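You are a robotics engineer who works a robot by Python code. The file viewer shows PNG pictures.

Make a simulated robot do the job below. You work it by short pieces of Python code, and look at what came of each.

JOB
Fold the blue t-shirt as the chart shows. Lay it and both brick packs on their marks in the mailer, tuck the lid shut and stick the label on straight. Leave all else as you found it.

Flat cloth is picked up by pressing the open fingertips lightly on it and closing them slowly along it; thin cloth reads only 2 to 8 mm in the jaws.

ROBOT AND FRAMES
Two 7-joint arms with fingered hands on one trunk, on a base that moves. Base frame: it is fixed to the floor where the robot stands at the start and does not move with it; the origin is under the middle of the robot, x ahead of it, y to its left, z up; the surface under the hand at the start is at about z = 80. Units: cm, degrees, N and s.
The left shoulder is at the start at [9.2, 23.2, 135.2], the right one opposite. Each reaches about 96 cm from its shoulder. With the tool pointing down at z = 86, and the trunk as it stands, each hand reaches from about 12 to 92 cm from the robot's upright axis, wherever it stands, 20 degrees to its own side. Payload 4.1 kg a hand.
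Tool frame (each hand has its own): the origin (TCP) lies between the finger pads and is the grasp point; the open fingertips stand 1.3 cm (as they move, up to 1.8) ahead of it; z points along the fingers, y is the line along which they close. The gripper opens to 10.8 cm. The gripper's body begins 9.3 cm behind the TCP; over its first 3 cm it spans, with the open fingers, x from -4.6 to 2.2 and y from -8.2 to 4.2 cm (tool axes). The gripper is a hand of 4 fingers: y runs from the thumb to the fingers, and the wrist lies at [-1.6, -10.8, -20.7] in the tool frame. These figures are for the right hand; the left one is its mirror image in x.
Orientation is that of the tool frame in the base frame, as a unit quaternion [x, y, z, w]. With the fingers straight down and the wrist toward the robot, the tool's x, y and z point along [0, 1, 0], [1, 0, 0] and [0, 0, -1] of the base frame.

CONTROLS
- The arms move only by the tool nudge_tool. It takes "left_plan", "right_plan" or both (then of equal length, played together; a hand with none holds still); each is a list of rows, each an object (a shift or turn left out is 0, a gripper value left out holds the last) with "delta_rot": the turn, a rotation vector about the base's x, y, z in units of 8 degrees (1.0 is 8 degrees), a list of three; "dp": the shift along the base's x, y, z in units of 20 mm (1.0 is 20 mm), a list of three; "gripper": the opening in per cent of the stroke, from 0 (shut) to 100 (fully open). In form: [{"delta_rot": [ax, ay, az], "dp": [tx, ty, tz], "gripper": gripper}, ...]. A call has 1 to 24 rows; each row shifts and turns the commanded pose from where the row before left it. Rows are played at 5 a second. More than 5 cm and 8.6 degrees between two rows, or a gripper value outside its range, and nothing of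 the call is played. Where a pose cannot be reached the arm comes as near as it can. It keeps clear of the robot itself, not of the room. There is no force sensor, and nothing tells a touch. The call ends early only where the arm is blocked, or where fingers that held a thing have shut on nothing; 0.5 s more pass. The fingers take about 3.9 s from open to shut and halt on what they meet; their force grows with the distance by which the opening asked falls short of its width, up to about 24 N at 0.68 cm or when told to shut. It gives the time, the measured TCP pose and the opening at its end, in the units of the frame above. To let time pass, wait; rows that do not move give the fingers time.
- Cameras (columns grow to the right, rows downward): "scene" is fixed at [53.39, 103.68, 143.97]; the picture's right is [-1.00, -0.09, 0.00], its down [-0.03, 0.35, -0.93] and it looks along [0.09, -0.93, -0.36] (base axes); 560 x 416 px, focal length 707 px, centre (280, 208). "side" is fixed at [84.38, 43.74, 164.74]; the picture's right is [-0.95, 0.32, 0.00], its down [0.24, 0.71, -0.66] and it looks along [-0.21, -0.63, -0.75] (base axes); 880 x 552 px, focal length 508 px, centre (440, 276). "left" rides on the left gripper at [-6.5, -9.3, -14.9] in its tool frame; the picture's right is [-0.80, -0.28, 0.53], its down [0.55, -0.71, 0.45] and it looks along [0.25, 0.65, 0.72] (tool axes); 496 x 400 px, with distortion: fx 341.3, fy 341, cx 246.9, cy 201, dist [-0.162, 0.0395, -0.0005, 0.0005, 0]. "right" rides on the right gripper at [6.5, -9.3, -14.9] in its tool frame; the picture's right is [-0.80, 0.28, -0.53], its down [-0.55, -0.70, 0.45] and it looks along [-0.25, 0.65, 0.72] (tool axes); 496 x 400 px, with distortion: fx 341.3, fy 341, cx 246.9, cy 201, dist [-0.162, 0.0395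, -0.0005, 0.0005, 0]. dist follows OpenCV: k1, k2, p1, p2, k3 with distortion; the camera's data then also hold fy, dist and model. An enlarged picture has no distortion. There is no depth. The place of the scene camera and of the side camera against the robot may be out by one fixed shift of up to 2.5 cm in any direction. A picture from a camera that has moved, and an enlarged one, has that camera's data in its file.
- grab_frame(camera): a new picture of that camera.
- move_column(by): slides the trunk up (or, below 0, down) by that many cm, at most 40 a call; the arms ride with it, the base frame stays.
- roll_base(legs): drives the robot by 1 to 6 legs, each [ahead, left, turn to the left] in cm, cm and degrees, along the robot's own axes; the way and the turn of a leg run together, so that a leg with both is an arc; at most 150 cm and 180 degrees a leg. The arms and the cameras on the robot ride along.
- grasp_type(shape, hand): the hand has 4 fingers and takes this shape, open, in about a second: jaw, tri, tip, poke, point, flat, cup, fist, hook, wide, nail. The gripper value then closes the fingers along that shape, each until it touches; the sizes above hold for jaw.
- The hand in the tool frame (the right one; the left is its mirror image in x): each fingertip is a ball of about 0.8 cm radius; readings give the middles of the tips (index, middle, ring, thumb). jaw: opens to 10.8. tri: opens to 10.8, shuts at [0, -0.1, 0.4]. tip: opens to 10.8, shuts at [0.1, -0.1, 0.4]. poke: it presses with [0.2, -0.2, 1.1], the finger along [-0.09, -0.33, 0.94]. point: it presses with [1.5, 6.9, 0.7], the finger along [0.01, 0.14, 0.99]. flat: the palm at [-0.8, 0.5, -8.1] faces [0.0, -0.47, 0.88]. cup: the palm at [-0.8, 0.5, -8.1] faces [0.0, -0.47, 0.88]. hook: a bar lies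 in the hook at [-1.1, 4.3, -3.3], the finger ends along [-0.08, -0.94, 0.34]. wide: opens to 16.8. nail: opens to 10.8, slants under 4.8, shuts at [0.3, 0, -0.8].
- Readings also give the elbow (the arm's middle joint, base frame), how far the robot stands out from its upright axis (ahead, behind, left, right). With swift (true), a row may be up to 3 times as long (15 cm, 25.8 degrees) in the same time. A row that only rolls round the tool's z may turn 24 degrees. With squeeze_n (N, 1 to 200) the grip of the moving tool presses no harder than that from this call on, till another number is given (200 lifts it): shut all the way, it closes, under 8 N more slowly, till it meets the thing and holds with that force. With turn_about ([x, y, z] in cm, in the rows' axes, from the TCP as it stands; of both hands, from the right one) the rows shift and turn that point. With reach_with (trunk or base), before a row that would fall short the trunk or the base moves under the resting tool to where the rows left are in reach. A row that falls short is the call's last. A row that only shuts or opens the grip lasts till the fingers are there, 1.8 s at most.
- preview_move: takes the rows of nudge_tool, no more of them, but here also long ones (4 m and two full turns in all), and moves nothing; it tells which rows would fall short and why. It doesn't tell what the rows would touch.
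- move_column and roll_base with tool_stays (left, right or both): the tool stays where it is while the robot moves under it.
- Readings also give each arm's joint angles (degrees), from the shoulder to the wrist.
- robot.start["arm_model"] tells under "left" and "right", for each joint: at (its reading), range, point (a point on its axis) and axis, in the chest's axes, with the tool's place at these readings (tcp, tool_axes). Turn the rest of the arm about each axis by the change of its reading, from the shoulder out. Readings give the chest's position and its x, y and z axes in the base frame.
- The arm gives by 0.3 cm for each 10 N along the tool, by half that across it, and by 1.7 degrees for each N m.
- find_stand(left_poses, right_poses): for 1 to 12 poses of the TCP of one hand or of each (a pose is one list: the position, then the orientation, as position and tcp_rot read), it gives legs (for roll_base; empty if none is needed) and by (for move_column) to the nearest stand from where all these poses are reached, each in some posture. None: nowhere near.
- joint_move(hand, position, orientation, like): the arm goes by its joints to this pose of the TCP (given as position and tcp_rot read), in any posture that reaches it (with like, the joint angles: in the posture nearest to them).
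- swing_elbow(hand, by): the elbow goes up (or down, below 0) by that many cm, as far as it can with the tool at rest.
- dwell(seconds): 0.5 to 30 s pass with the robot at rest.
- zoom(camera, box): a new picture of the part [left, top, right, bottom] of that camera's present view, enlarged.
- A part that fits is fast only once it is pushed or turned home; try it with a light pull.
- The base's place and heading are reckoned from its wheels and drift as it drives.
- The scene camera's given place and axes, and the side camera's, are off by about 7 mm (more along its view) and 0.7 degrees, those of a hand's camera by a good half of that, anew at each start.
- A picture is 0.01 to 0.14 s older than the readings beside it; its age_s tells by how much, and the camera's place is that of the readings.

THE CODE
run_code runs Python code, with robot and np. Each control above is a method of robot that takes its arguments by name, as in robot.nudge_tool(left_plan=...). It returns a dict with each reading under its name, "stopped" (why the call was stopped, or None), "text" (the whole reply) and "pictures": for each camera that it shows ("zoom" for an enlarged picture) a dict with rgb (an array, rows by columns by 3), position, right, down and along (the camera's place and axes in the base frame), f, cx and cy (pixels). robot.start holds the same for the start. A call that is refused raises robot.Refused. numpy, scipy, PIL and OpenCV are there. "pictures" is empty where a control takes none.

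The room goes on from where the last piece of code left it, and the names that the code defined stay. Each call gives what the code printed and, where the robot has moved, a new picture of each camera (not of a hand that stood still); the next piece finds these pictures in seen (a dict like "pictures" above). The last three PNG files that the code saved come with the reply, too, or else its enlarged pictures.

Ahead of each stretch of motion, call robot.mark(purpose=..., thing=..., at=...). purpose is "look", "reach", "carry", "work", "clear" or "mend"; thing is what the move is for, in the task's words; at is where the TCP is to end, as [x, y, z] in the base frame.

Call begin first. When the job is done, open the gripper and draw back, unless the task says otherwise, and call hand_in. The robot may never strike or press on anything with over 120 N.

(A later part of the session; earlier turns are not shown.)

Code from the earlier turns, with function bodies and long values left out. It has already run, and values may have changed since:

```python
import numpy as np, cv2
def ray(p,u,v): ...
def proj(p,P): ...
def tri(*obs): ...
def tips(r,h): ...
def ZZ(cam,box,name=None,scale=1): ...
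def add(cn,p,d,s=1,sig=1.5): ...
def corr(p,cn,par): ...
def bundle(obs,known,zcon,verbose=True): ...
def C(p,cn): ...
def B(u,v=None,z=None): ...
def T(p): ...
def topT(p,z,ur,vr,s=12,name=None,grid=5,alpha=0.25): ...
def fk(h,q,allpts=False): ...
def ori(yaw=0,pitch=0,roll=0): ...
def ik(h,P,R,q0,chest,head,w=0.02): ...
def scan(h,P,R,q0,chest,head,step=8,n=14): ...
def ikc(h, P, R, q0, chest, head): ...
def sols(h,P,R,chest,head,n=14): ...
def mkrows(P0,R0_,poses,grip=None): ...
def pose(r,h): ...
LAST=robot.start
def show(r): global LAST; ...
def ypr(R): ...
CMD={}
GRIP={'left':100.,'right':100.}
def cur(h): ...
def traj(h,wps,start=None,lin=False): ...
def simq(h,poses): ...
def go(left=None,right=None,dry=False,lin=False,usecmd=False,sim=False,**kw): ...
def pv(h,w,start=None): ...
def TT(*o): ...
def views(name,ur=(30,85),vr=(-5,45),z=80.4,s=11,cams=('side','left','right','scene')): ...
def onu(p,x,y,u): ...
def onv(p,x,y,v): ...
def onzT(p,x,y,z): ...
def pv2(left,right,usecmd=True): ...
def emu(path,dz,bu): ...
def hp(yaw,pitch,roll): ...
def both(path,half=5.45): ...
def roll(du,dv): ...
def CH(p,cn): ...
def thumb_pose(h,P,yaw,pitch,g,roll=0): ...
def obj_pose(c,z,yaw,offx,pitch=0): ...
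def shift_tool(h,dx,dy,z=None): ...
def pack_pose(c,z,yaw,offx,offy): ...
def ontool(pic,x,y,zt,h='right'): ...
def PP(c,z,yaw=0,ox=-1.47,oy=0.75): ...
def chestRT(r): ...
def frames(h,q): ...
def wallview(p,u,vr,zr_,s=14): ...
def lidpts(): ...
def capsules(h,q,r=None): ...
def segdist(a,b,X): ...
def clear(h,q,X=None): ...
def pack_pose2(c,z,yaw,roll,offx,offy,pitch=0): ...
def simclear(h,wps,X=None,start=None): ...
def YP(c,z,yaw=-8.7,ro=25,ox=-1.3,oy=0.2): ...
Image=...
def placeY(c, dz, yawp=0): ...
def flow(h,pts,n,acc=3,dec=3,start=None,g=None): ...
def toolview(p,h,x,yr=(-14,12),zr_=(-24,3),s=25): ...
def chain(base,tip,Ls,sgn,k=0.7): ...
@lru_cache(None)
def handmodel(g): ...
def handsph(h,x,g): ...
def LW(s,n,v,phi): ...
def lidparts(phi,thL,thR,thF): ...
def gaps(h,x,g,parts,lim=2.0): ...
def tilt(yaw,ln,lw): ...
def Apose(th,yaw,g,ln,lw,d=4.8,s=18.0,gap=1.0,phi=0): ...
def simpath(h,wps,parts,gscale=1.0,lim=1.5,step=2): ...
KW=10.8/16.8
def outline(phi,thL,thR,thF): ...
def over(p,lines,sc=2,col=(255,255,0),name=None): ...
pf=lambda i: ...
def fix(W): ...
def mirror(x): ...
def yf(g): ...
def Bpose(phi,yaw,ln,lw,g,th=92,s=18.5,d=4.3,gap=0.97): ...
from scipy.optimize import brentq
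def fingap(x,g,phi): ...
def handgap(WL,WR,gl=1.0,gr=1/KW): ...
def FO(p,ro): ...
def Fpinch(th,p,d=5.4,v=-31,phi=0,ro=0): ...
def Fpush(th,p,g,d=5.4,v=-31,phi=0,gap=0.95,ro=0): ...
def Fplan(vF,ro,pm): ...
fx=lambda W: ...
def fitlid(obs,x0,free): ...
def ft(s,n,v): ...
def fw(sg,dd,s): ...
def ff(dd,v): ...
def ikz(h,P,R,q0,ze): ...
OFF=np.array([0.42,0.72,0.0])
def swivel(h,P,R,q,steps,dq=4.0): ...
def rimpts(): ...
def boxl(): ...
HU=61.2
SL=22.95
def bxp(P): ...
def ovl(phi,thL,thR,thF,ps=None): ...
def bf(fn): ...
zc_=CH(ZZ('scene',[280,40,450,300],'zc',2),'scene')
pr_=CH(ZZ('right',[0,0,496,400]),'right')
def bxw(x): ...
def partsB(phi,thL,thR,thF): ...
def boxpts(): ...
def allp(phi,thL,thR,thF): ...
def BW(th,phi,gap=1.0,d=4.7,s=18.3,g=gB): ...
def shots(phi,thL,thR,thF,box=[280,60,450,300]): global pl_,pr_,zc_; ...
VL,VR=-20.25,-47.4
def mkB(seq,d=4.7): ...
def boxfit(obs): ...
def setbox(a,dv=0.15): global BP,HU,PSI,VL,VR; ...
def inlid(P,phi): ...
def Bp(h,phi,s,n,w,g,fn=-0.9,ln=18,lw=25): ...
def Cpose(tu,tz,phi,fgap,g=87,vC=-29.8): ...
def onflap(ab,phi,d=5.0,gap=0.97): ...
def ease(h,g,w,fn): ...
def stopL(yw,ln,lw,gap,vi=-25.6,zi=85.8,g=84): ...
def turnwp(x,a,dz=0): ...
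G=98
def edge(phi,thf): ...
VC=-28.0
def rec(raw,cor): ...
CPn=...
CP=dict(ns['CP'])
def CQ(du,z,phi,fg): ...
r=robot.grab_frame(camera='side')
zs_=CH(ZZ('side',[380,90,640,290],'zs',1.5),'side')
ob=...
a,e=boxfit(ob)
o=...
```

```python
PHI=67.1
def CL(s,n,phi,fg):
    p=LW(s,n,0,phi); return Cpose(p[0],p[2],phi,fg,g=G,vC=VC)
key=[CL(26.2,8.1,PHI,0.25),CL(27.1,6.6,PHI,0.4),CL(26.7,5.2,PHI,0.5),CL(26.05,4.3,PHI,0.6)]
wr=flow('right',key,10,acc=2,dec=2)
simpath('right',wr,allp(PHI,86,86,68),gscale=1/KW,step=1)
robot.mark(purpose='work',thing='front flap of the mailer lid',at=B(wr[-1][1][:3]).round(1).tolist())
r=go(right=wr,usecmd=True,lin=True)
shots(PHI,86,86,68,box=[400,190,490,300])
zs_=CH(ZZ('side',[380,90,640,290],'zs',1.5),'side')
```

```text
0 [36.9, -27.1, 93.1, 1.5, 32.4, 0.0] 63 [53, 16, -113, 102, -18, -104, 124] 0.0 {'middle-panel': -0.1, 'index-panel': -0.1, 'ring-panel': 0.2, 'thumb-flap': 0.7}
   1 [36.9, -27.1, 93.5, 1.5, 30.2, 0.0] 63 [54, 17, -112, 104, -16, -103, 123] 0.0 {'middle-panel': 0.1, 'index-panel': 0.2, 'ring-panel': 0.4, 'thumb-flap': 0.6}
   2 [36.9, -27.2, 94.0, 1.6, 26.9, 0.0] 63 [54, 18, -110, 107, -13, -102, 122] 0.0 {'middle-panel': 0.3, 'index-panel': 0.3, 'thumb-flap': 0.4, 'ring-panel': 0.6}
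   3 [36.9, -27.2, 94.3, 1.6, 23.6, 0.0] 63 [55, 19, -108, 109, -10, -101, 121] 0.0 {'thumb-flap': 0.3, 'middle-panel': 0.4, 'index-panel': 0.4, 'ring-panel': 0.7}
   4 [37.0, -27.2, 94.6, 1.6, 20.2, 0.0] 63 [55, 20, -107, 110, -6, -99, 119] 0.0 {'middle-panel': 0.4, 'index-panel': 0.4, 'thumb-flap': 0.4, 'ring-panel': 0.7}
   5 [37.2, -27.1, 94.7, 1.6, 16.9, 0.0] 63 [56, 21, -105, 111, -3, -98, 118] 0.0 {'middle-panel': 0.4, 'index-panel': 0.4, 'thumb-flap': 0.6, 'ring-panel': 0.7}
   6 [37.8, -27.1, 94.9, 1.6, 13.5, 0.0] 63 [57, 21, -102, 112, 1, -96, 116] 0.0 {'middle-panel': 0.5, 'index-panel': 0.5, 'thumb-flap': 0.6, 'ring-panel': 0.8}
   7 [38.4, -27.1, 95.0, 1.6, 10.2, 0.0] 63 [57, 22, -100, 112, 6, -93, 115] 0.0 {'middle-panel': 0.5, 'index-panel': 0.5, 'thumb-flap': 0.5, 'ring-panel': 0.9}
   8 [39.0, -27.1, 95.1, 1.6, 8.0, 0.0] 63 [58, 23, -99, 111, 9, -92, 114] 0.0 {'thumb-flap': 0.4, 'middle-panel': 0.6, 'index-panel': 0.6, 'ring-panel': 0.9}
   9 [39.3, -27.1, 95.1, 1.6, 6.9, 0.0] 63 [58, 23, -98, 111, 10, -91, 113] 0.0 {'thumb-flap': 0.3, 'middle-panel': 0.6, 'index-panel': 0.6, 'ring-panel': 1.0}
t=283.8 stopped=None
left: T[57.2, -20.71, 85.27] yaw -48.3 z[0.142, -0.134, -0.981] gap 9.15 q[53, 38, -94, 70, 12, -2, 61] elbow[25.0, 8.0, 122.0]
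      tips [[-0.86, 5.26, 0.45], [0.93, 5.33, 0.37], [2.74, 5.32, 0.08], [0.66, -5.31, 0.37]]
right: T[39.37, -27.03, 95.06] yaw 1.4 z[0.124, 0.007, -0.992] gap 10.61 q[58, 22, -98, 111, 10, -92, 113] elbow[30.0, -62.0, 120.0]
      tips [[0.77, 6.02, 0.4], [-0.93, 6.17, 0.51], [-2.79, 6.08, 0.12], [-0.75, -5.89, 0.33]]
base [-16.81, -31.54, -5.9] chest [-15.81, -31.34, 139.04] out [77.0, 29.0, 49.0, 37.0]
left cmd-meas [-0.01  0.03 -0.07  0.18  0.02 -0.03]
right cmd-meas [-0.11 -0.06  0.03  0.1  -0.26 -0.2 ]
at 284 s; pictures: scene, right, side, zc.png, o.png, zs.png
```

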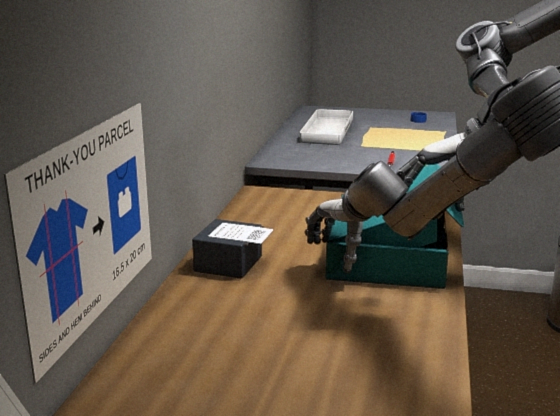

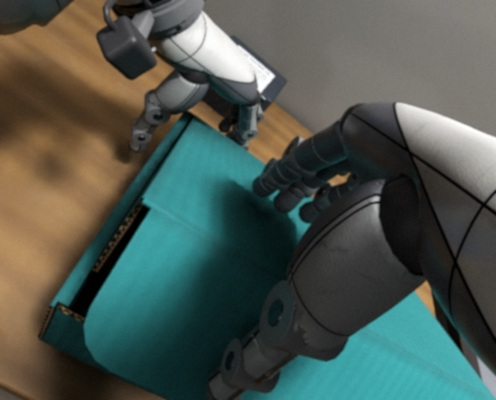

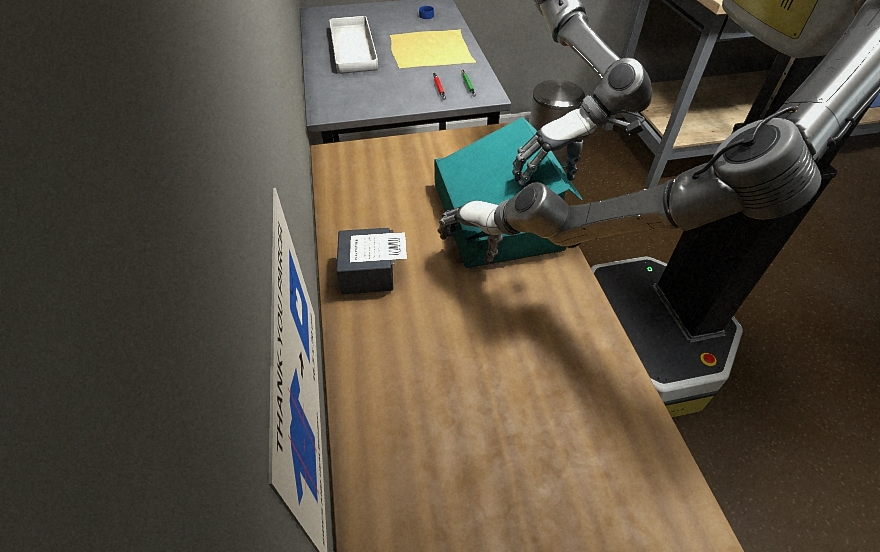

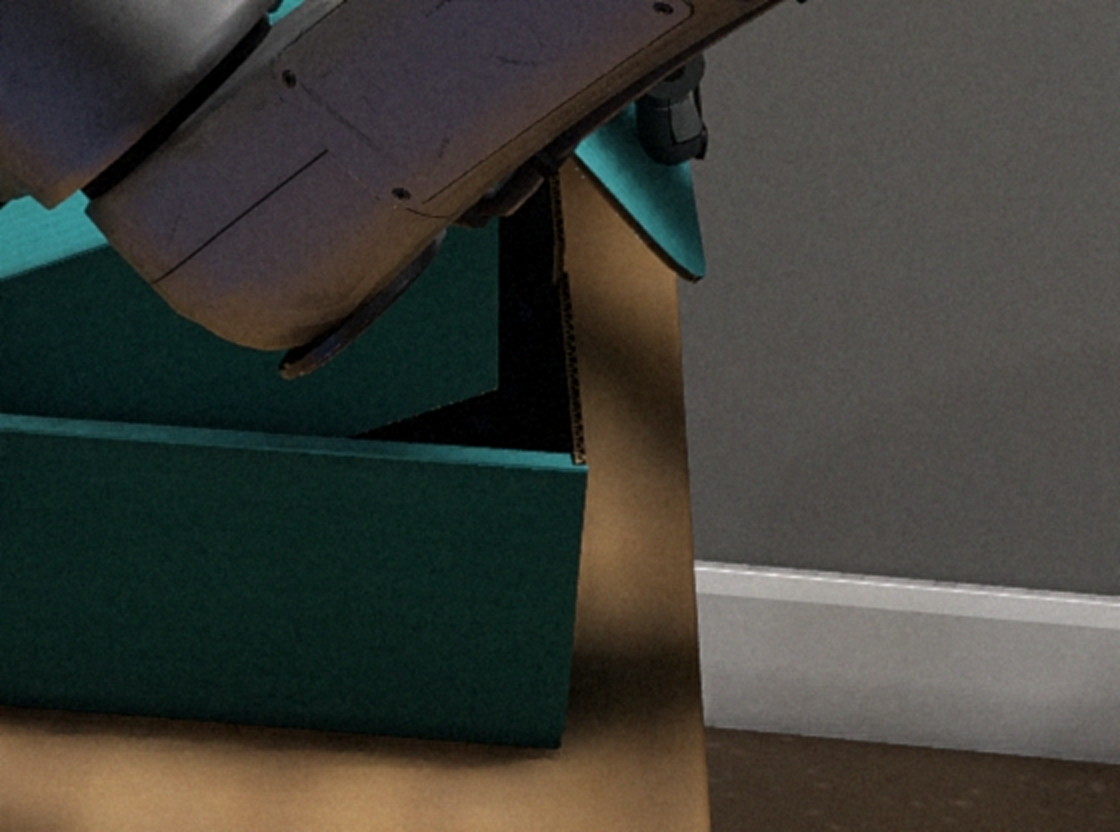

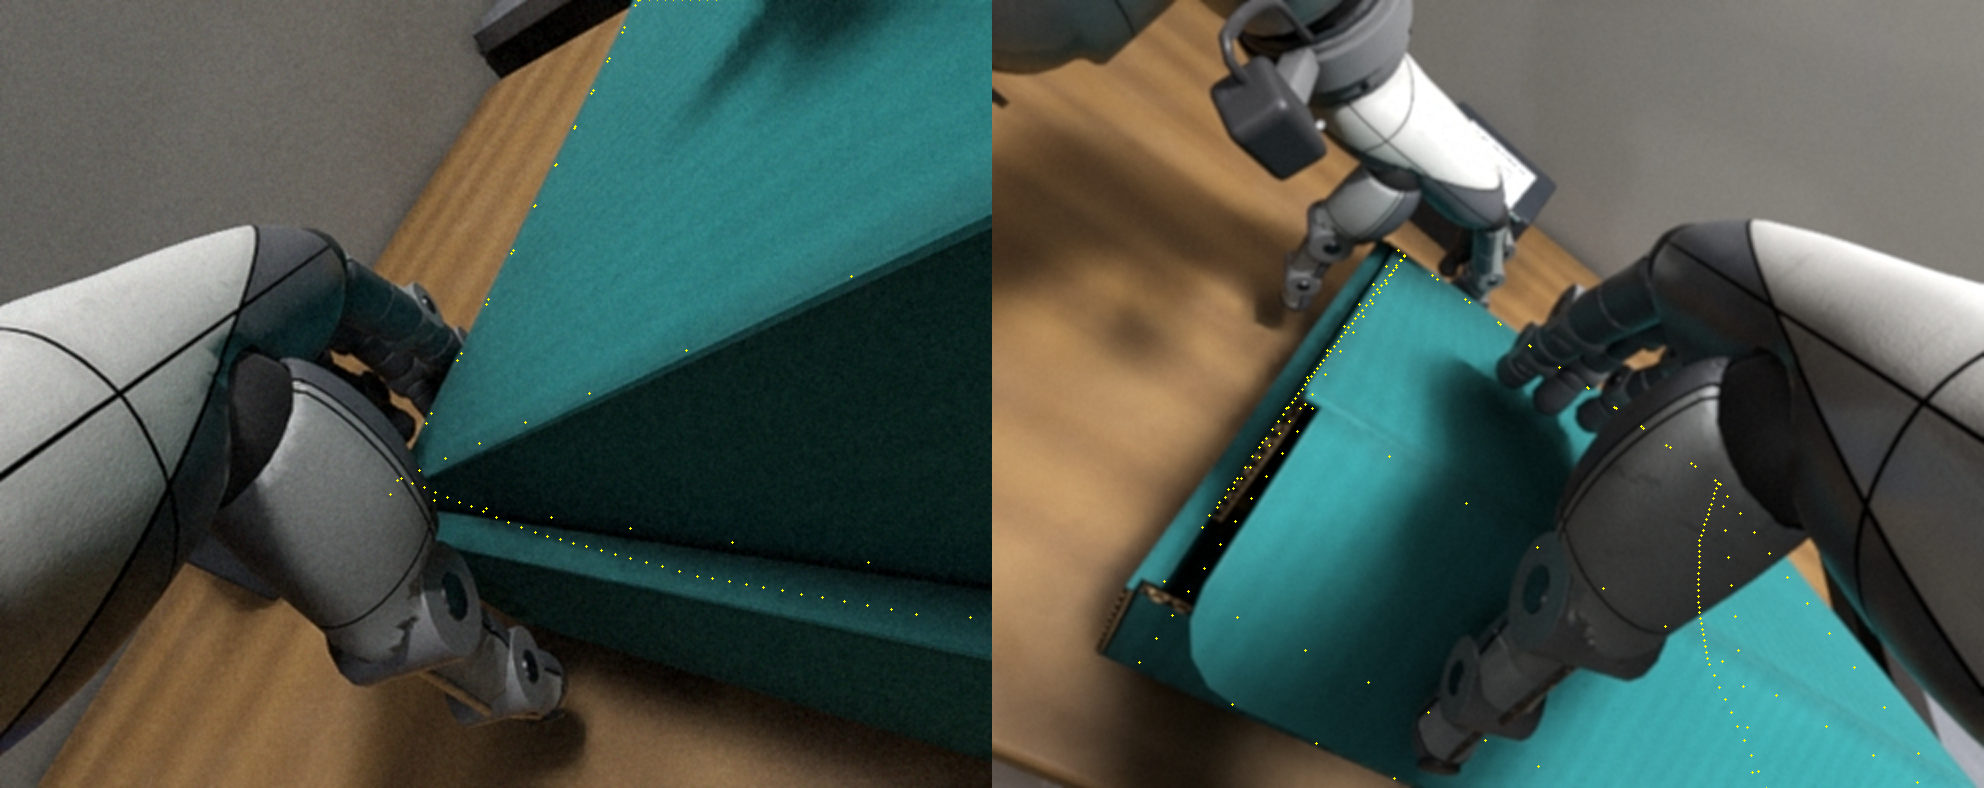

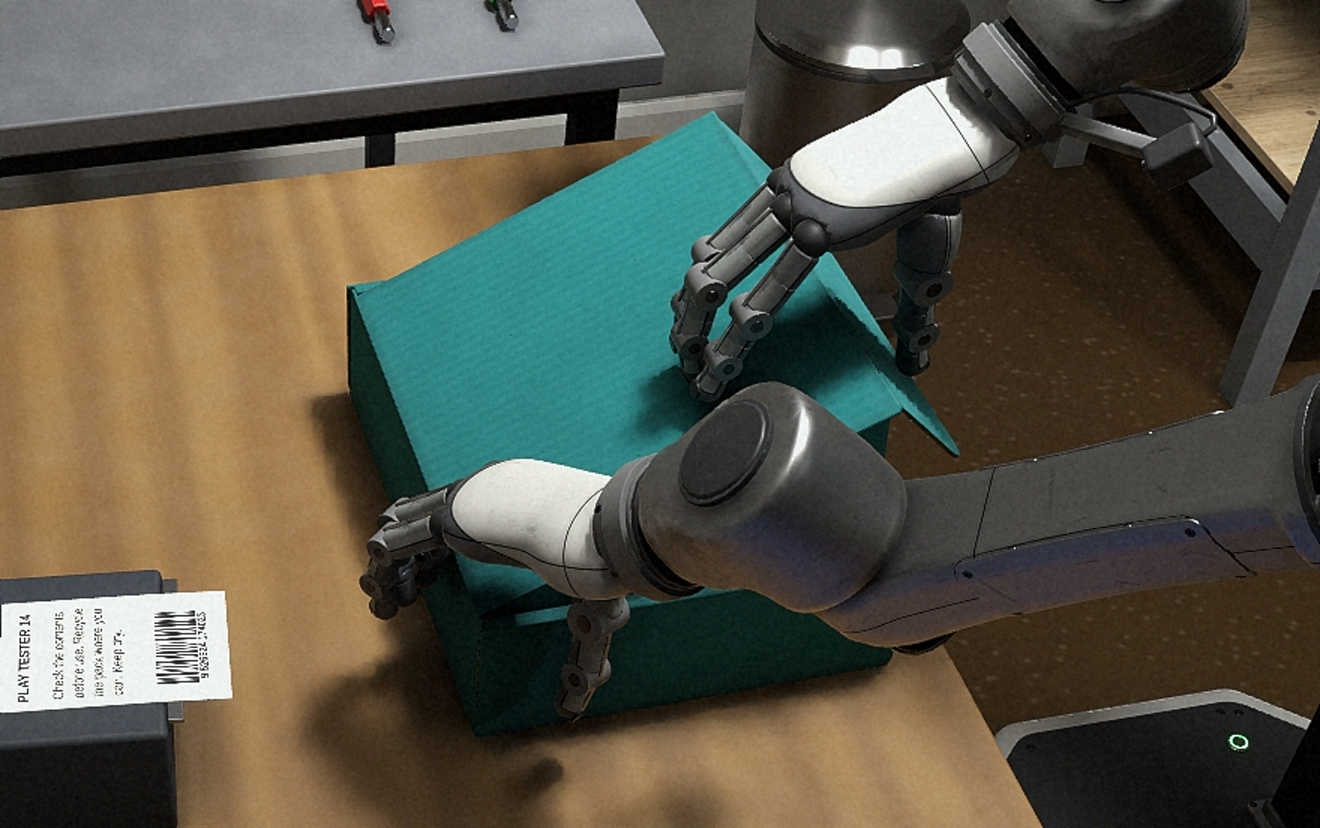

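```python
PHI=66.7
def CF(ab,phi,d,fg,ex=0):
    u,z=onflap(ab,phi,d,gap=1.1); return Cpose(u+ex,z,phi,fg,g=G,vC=VC)
key=[CF(140,PHI,5.05,0.6),CF(152,PHI,4.95,0.55),CF(165,PHI,4.8,0.5),CF(178,PHI+0.5,4.65,0.4,0.3)]
wr=flow('right',key,11,acc=2,dec=2)
simpath('right',wr,allp(PHI,86,86,110),gscale=1/KW,step=2)
print(handgap([(1,CMD['left'],84)]*11,[(a,b,GRIP['right']) for a,b,c in wr]))
robot.mark(purpose='work',thing='front flap of the mailer lid',at=B(wr[-1][1][:3]).round(1).tolist())
r=go(right=wr,usecmd=True,lin=True)
shots(PHI,86,86,106,box=[400,190,490,300])
zs_=CH(ZZ('side',[380,90,640,290],'zs',1.5),'side')
```

```text
1 [39.7, -27.1, 94.9, 1.6, 7.6, 0.0] 63 [58, 23, -99, 110, 9, -90, 113] 0.0 {'middle-panel': 0.6, 'index-panel': 0.6, 'ring-panel': 1.0}
   3 [40.4, -27.1, 94.5, 1.6, 9.1, 0.0] 63 [58, 22, -99, 109, 8, -90, 114] 0.0 {'middle-panel': 0.6, 'index-panel': 0.6, 'ring-panel': 0.9}
   5 [41.2, -27.0, 94.0, 1.6, 9.3, 0.0] 63 [58, 22, -99, 107, 7, -88, 114] 0.0 {'middle-panel': 0.5, 'index-panel': 0.5, 'ring-panel': 0.9, 'thumb-flap': 1.4}
   7 [42.0, -27.0, 93.7, 1.6, 9.0, 0.0] 63 [58, 22, -99, 105, 8, -87, 113] 0.0 {'middle-panel': 0.4, 'index-panel': 0.5, 'thumb-flap': 0.6, 'ring-panel': 0.8, 'thumb-panel': 0.9}
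   9 [42.7, -27.0, 93.3, 1.6, 7.9, 0.0] 63 [59, 22, -99, 104, 9, -85, 113] 0.0 {'thumb-flap': -0.1, 'thumb-panel': 0.1, 'middle-panel': 0.3, 'index-panel': 0.4, 'ring-panel': 0.7}
   10 [42.8, -27.0, 93.3, 1.6, 7.6, 0.0] 63 [59, 22, -99, 104, 10, -85, 112] 0.0 {'thumb-flap': -0.2, 'thumb-panel': -0.0, 'middle-panel': 0.3, 'index-panel': 0.3, 'ring-panel': 0.7}
[7.3, 7.3, 7.3, 7.4, 7.4, 7.4, 7.4, 7.1, 6.7, 6.5, 6.4]
t=286.5 stopped=None
left: T[57.23, -20.67, 85.25] yaw -48.0 z[0.14, -0.133, -0.981] gap 9.07 q[53, 38, -94, 70, 12, -2, 61] elbow[25.0, 8.0, 122.0]
      tips [[-0.83, 5.4, 0.3], [0.93, 5.33, 0.37], [2.74, 5.32, 0.08], [0.66, -5.31, 0.37]]
right: T[42.79, -26.93, 93.26] yaw 1.3 z[0.14, 0.003, -0.99] gap 10.07 q[59, 22, -99, 104, 10, -86, 113] elbow[30.0, -62.0, 121.0]
      tips [[0.77, 6.02, 0.4], [-0.93, 6.17, 0.51], [-2.79, 6.08, 0.12], [-0.76, -6.1, 0.12]]
base [-16.81, -31.54, -5.9] chest [-15.85, -31.33, 139.09] out [77.0, 29.0, 49.0, 36.0]
left cmd-meas [-0.04 -0.01 -0.05 -0.14  0.17  0.08]
right cmd-meas [ 0.01 -0.06  0.02  0.29 -0.4  -0.02]
at 287 s; pictures: scene, right, side, zc.png, o.png, zs.png
```

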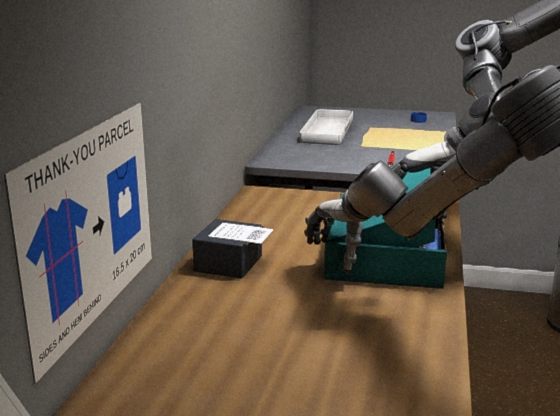

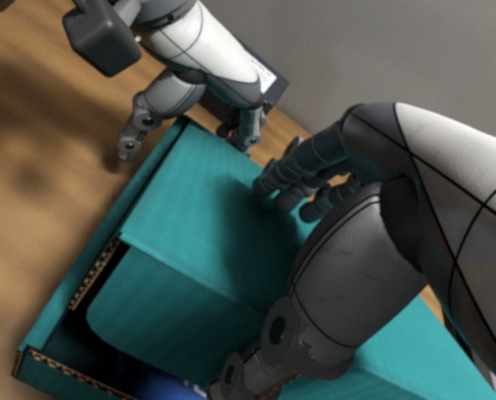

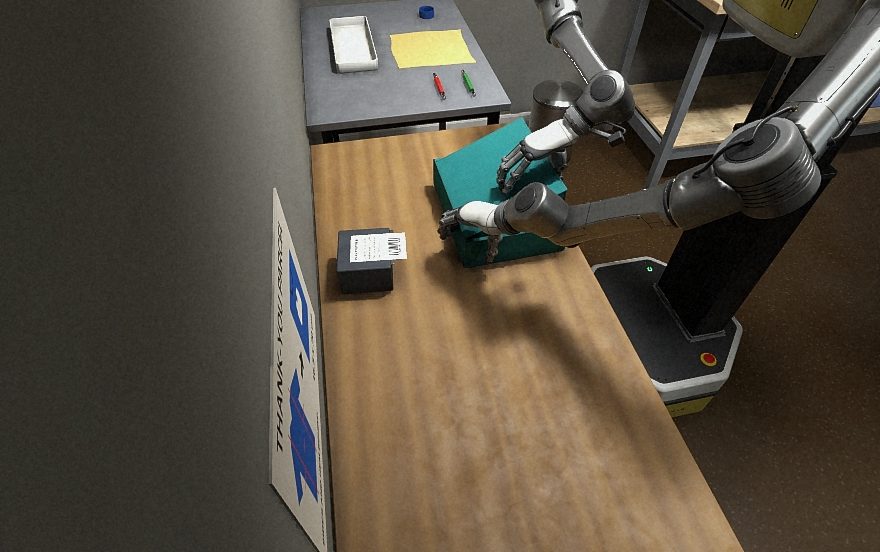

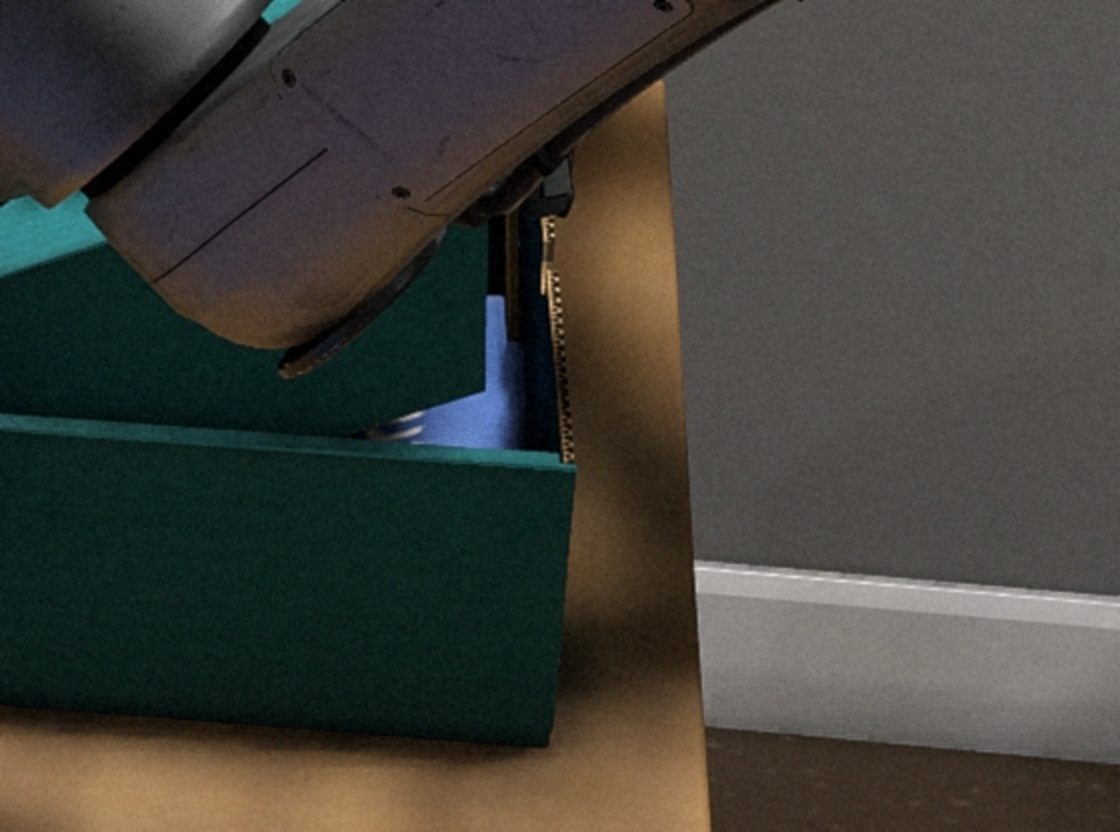

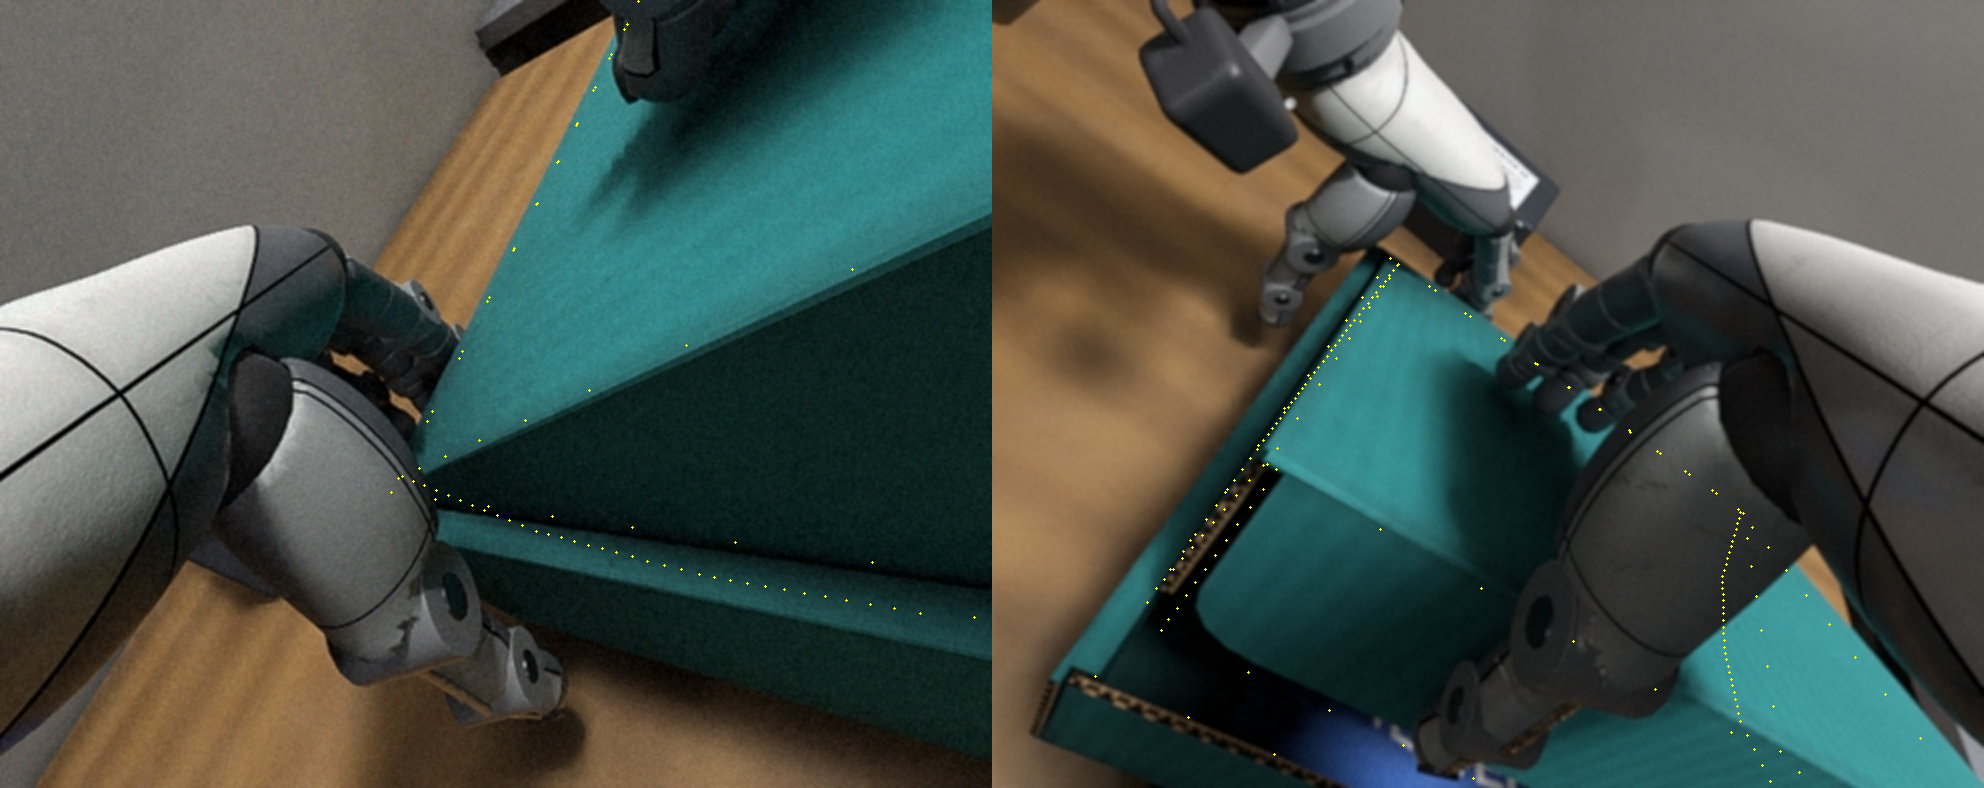

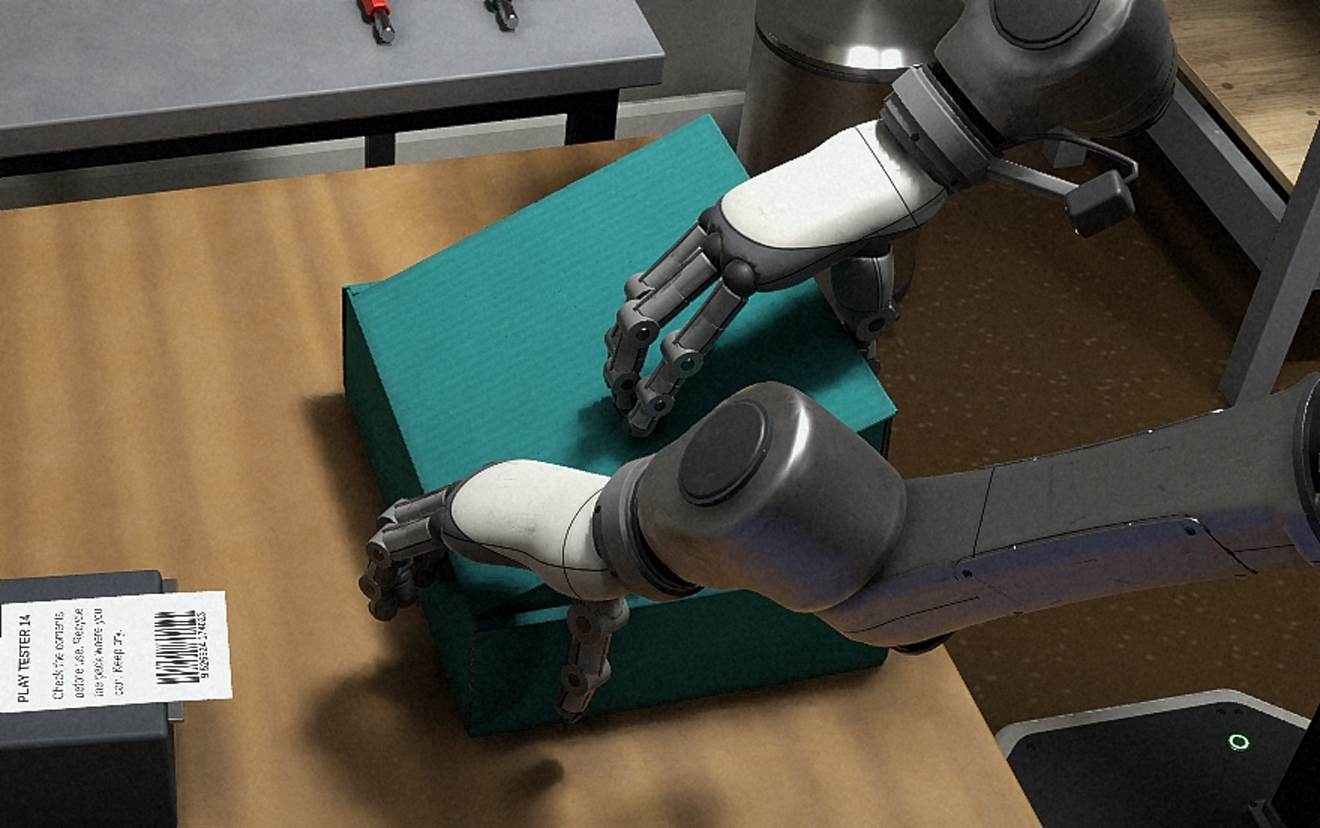

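```python
ob=[(zs_,477/1.5,626/1.5,'LBt'),(zs_,470/1.5,735/1.5,'LBb'),(zs_,882/1.5,667/1.5,'LFb'),(zs_,342/1.5,287/1.5,'RBt'),(zc_,576/2,465/2,'LFt'),(zc_,549/2,746/2,'LFb'),(pr_,62/2,680/2,'LFt')]
a,e=boxfit(ob); print(a,e); setbox(a)
th=T(tips(LAST,'right'))-OFF
for p in th: print(inlid(p,66.7).round(2),(p-[HU,0,0]).round(2))
print(np.round(CMD['right'],2))
key=[CF(178,70,4.65,0.0,0.05),CF(179,73,4.65,-0.1,0.05),CF(179,75.3,4.65,-0.1,0.05)]
wr=flow('right',key,9,acc=2,dec=2)
for k in key: print(np.round(k,2))
simpath('right',wr,lambda i:allp(np.interp(i,[0,8],[67.3,75.3]),86,86,105),gscale=1/KW,step=2)
print(handgap([(1,CMD['left'],84)]*9,[(a,b,GRIP['right']) for a,b,c in wr]))
robot.mark(purpose='work',thing='lid of the mailer',at=B(wr[-1][1][:3]).round(1).tolist())
r=go(right=wr,usecmd=True,lin=True)
shots(75.3,86,86,103,box=[400,190,490,300])
```

```text
[ 58.96 -34.4    1.67] 0.26
[ 11.82  -1.23 -26.44] [-10.59 -26.75  93.71]
[ 11.65  -1.21 -28.14] [-10.39 -28.44  93.62]
[ 11.94  -1.49 -30.  ] [-10.49 -30.31  93.99]
[ 22.33   4.84 -27.89] [-22.6  -28.55  92.29]
[ 42.8  -26.99  93.28   1.57   7.64   0.  ]
[ 42.28 -27.04  92.37   1.67   8.93   0.  ]
[ 41.92 -27.05  91.47   1.67  11.46   0.  ]
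[ 41.6  -27.06  90.82   1.67  13.8    0.  ]
   1 [42.5, -27.0, 92.8, 1.6, 8.2, 0.0] 63 [58, 22, -99, 104, 9, -85, 113] 0.0 {'thumb-flap': -0.3, 'middle-panel': 0.1, 'index-panel': 0.1, 'thumb-panel': 0.2, 'ring-panel': 0.5}
   3 [42.1, -27.0, 92.0, 1.7, 9.9, 0.0] 63 [57, 22, -101, 103, 6, -85, 114] 0.0 {'middle-panel': -0.3, 'index-panel': -0.3, 'thumb-flap': -0.1, 'ring-panel': 0.1, 'thumb-panel': 0.4}
   5 [41.9, -27.1, 91.3, 1.7, 11.9, 0.0] 63 [56, 21, -102, 102, 3, -85, 116] 0.0 {'middle-panel': -0.3, 'index-panel': -0.3, 'ring-panel': 0.0, 'thumb-flap': 0.1, 'thumb-panel': 0.5, 'thumb-box': 1.1}
   7 [41.6, -27.1, 90.9, 1.7, 13.5, 0.0] 63 [56, 21, -103, 101, 1, -86, 117] 0.0 {'middle-panel': -0.3, 'index-panel': -0.2, 'ring-panel': 0.1, 'thumb-flap': 0.2, 'thumb-box': 0.5, 'thumb-panel': 0.6}
   8 [41.6, -27.1, 90.8, 1.7, 13.8, 0.0] 63 [56, 20, -103, 101, 0, -86, 117] 0.0 {'middle-panel': -0.1, 'index-panel': -0.1, 'thumb-flap': 0.2, 'ring-panel': 0.3, 'thumb-box': 0.4, 'thumb-panel': 0.6}
[6.5, 6.7, 7.0, 7.2, 7.3, 7.2, 7.2, 7.2, 7.2]
t=288.8 stopped=None
left: T[57.23, -20.71, 85.3] yaw -48.1 z[0.142, -0.134, -0.981] gap 9.21 q[53, 38, -94, 70, 12, -2, 61] elbow[25.0, 8.0, 122.0]
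      tips [[-0.94, 5.25, 0.55], [0.93, 5.33, 0.37], [2.74, 5.32, 0.08], [0.66, -5.31, 0.37]]
right: T[41.79, -27.05, 90.84] yaw 1.5 z[0.25, 0.011, -0.968] gap 10.18 q[56, 20, -103, 101, 0, -87, 117] elbow[29.0, -61.0, 118.0]
      tips [[0.95, 6.13, 0.45], [-0.93, 6.15, 0.42], [-2.79, 6.08, 0.12], [-0.71, -6.08, 0.13]]
base [-16.81, -31.54, -5.9] chest [-15.83, -31.34, 139.03] out [77.0, 29.0, 49.0, 36.0]
left cmd-meas [-0.05  0.03 -0.1  -0.04  0.02 -0.01]
right cmd-meas [-0.18 -0.01 -0.02  0.14 -0.67 -0.24]
at 289 s; pictures: scene, right, side, zc.png, o.png
```

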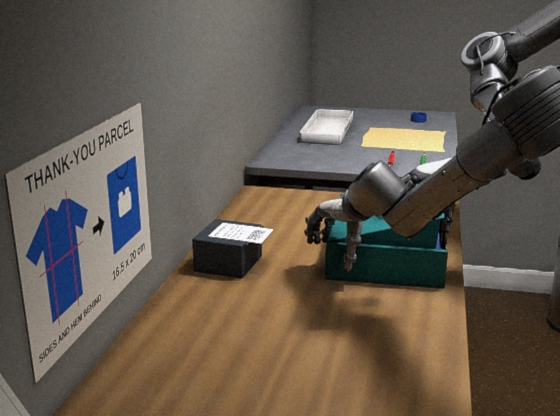

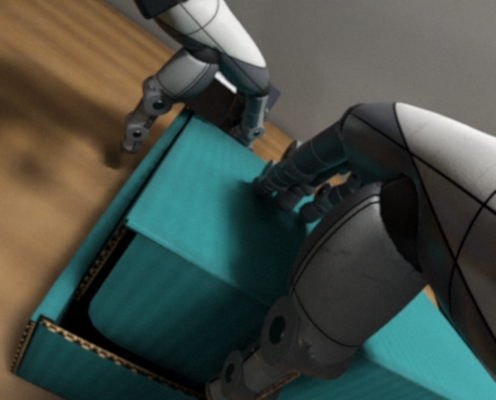

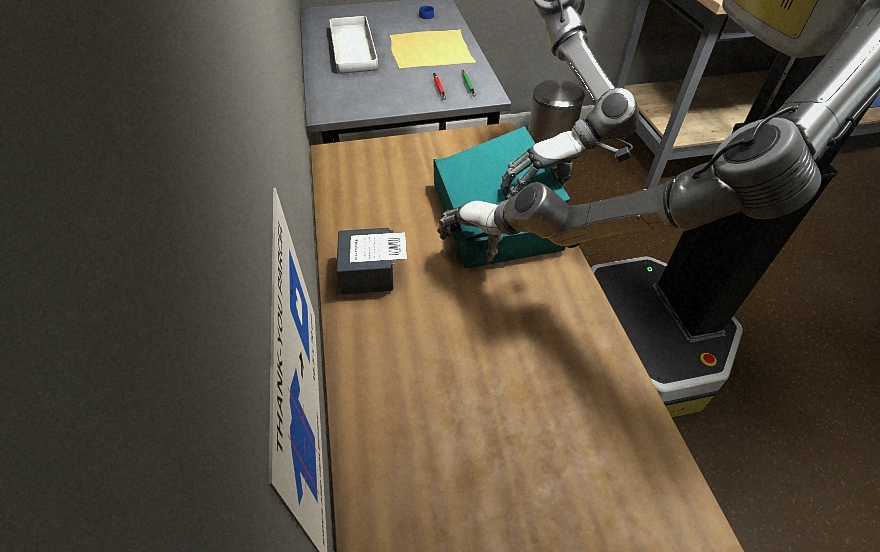

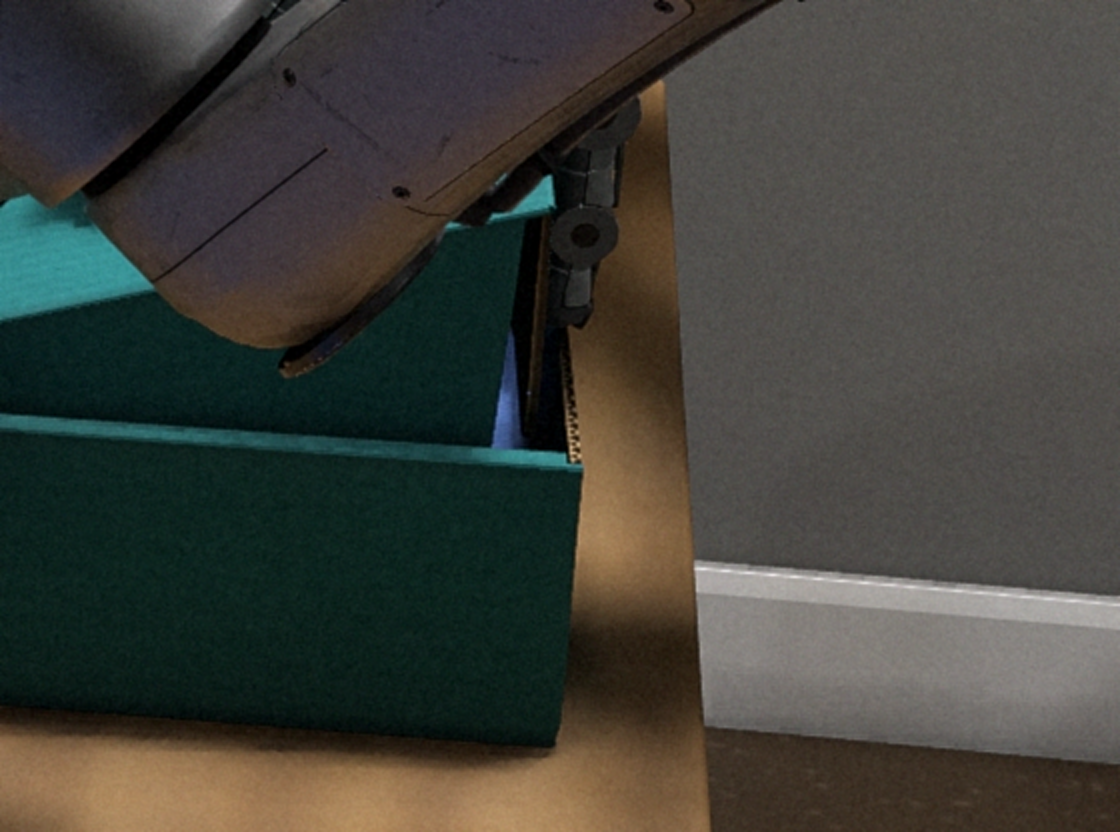

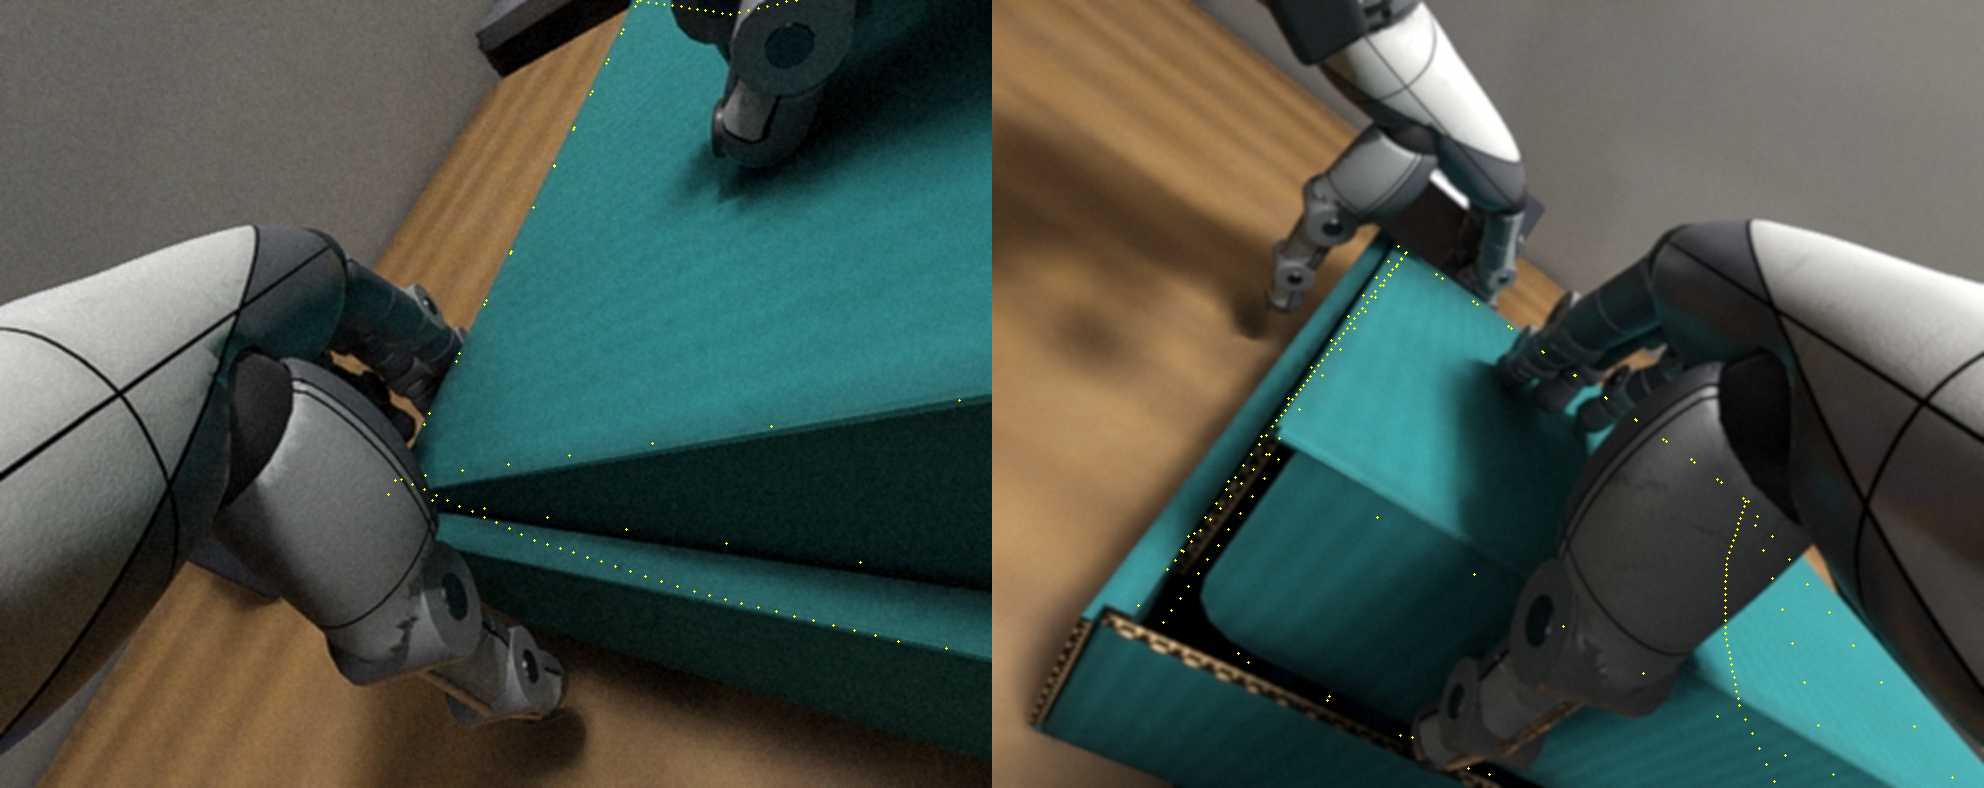

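```python
setbox([58.87,-34.42,1.6])
def FP(s,n,phi,v,pitch,g=G):
    """right hand with the index/middle tips' centre at lid coords (s,n)"""
    P=LW(s,n,v,phi); t=T(ori(0,pitch,0).apply([0,yf(g)+0.1,0.45]))
    return bxw(list(P+OFF-t)+[0,pitch,0])
for p in T(tips(LAST,'right'))-OFF: print(inlid(p,75.3).round(2))
key=[FP(13.3,-1.45,75.3,-27.6,13.5),FP(16.5,-1.7,75.3,-30.8,11),FP(19.3,-1.45,75.3,-33.8,9),FP(19.6,-0.9,77,-34.0,8),FP(19.6,-0.85,84,-34.0,5),FP(19.6,-0.8,90,-34.0,3)]
wr=flow('right',key,20,acc=2,dec=4)
def pp(i):
    x=wr[i][1]; Q=T(ori(*x[3:]).apply([0,yf(G)+0.1,0.45]))+np.array(x[:3])-OFF
    ph=max(75.3,brentq(lambda f:inlid(Q,f)[1]+0.9,40,110)); return allp(ph,86,86,172-ph+max(0,ph-75)*0.5)
simpath('right',wr,pp,gscale=1/KW,step=2)
robot.mark(purpose='work',thing='lid of the mailer',at=B(wr[-1][1][:3]).round(1).tolist())
r=go(right=wr,usecmd=True,lin=True)
shots(90,86,86,90,box=[310,190,480,300])
zs_=CH(ZZ('side',[380,90,640,290],'zs',1.5),'side')
```

```text
[ 11.92  -1.05 -26.35]
[ 11.92  -1.08 -28.23]
[ 12.13  -1.3  -30.09]
[ 22.74   4.63 -27.98]
   1 [41.0, -27.2, 91.4, 1.6, 13.6, 0.0] 63 [56, 21, -103, 103, 0, -88, 117] 0.0 {'thumb-flap': 0.2, 'middle-panel': 0.3, 'index-panel': 0.3, 'ring-panel': 0.7, 'thumb-box': 1.1, 'thumb-panel': 1.2}
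   3 [39.6, -28.2, 92.2, 1.6, 12.9, 0.0] 63 [56, 22, -103, 107, 1, -90, 117] 0.0 {'middle-panel': 0.7, 'index-panel': 0.7, 'ring-panel': 1.1}
   5 [38.5, -29.5, 92.7, 1.6, 11.9, 0.0] 63 [55, 25, -103, 110, 1, -91, 117] 0.0 {'middle-panel': 0.7, 'index-panel': 0.8, 'ring-panel': 1.1}
   7 [37.4, -30.9, 93.1, 1.6, 10.9, 0.0] 63 [55, 27, -104, 114, 1, -92, 117] 0.0 {'middle-panel': 0.7, 'index-panel': 0.7, 'ring-panel': 1.1}
   9 [36.3, -32.3, 93.4, 1.6, 10.2, 0.0] 63 [54, 29, -104, 117, 0, -93, 117] 0.0 {'middle-panel': 0.7, 'index-panel': 0.7, 'ring-panel': 1.1}
   11 [35.1, -33.6, 93.7, 1.6, 9.2, 0.0] 63 [54, 31, -104, 120, 0, -94, 117] 0.0 {'middle-panel': 0.6, 'index-panel': 0.6, 'ring-panel': 0.9}
   13 [34.2, -34.0, 92.4, 1.6, 7.5, 0.0] 63 [53, 31, -105, 119, 0, -93, 117] 0.0 {'middle-panel': -0.1, 'index-panel': -0.0, 'ring-panel': 0.3}
   15 [33.8, -34.0, 90.6, 1.6, 4.9, 0.0] 63 [52, 30, -105, 118, 2, -90, 117] 0.0 {'middle-panel': -0.0, 'index-panel': -0.0, 'ring-panel': 0.4}
   17 [33.6, -34.0, 89.4, 1.6, 3.5, 0.0] 63 [51, 30, -105, 116, 2, -88, 117] 0.0 {'middle-panel': -0.0, 'index-panel': -0.0, 'ring-panel': 0.4}
   19 [33.6, -34.0, 88.8, 1.6, 3.0, 0.0] 63 [51, 30, -105, 115, 3, -87, 117] 0.0 {'middle-panel': -0.0, 'index-panel': 0.0, 'ring-panel': 0.4}
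t=293.3 stopped=None
left: T[56.92, -20.75, 85.42] yaw -48.2 z[0.143, -0.131, -0.981] gap 9.07 q[53, 38, -95, 69, 12, -1, 61] elbow[25.0, 8.0, 122.0]
      tips [[-0.79, 5.21, 0.41], [0.93, 5.33, 0.37], [2.74, 5.32, 0.08], [0.66, -5.31, 0.37]]
right: T[34.11, -33.79, 91.55] yaw 0.7 z[0.201, 0.01, -0.98] gap 11.1 q[51, 29, -106, 116, -5, -94, 118] elbow[26.0, -68.0, 118.0]
      tips [[0.8, 6.4, 0.33], [-0.96, 6.76, 0.23], [-2.71, 6.26, -0.01], [-0.71, -6.08, 0.13]]
base [-16.81, -31.55, -5.9] chest [-16.65, -31.35, 139.11] out [76.0, 29.0, 48.0, 43.0]
left cmd-meas [ 0.27  0.07 -0.22  0.05  0.1  -0.16]
right cmd-meas [-0.53 -0.21 -2.72  0.86 -8.6  -0.42]
at 293 s; pictures: scene, right, left, side, zc.png, o.png, zs.png
```

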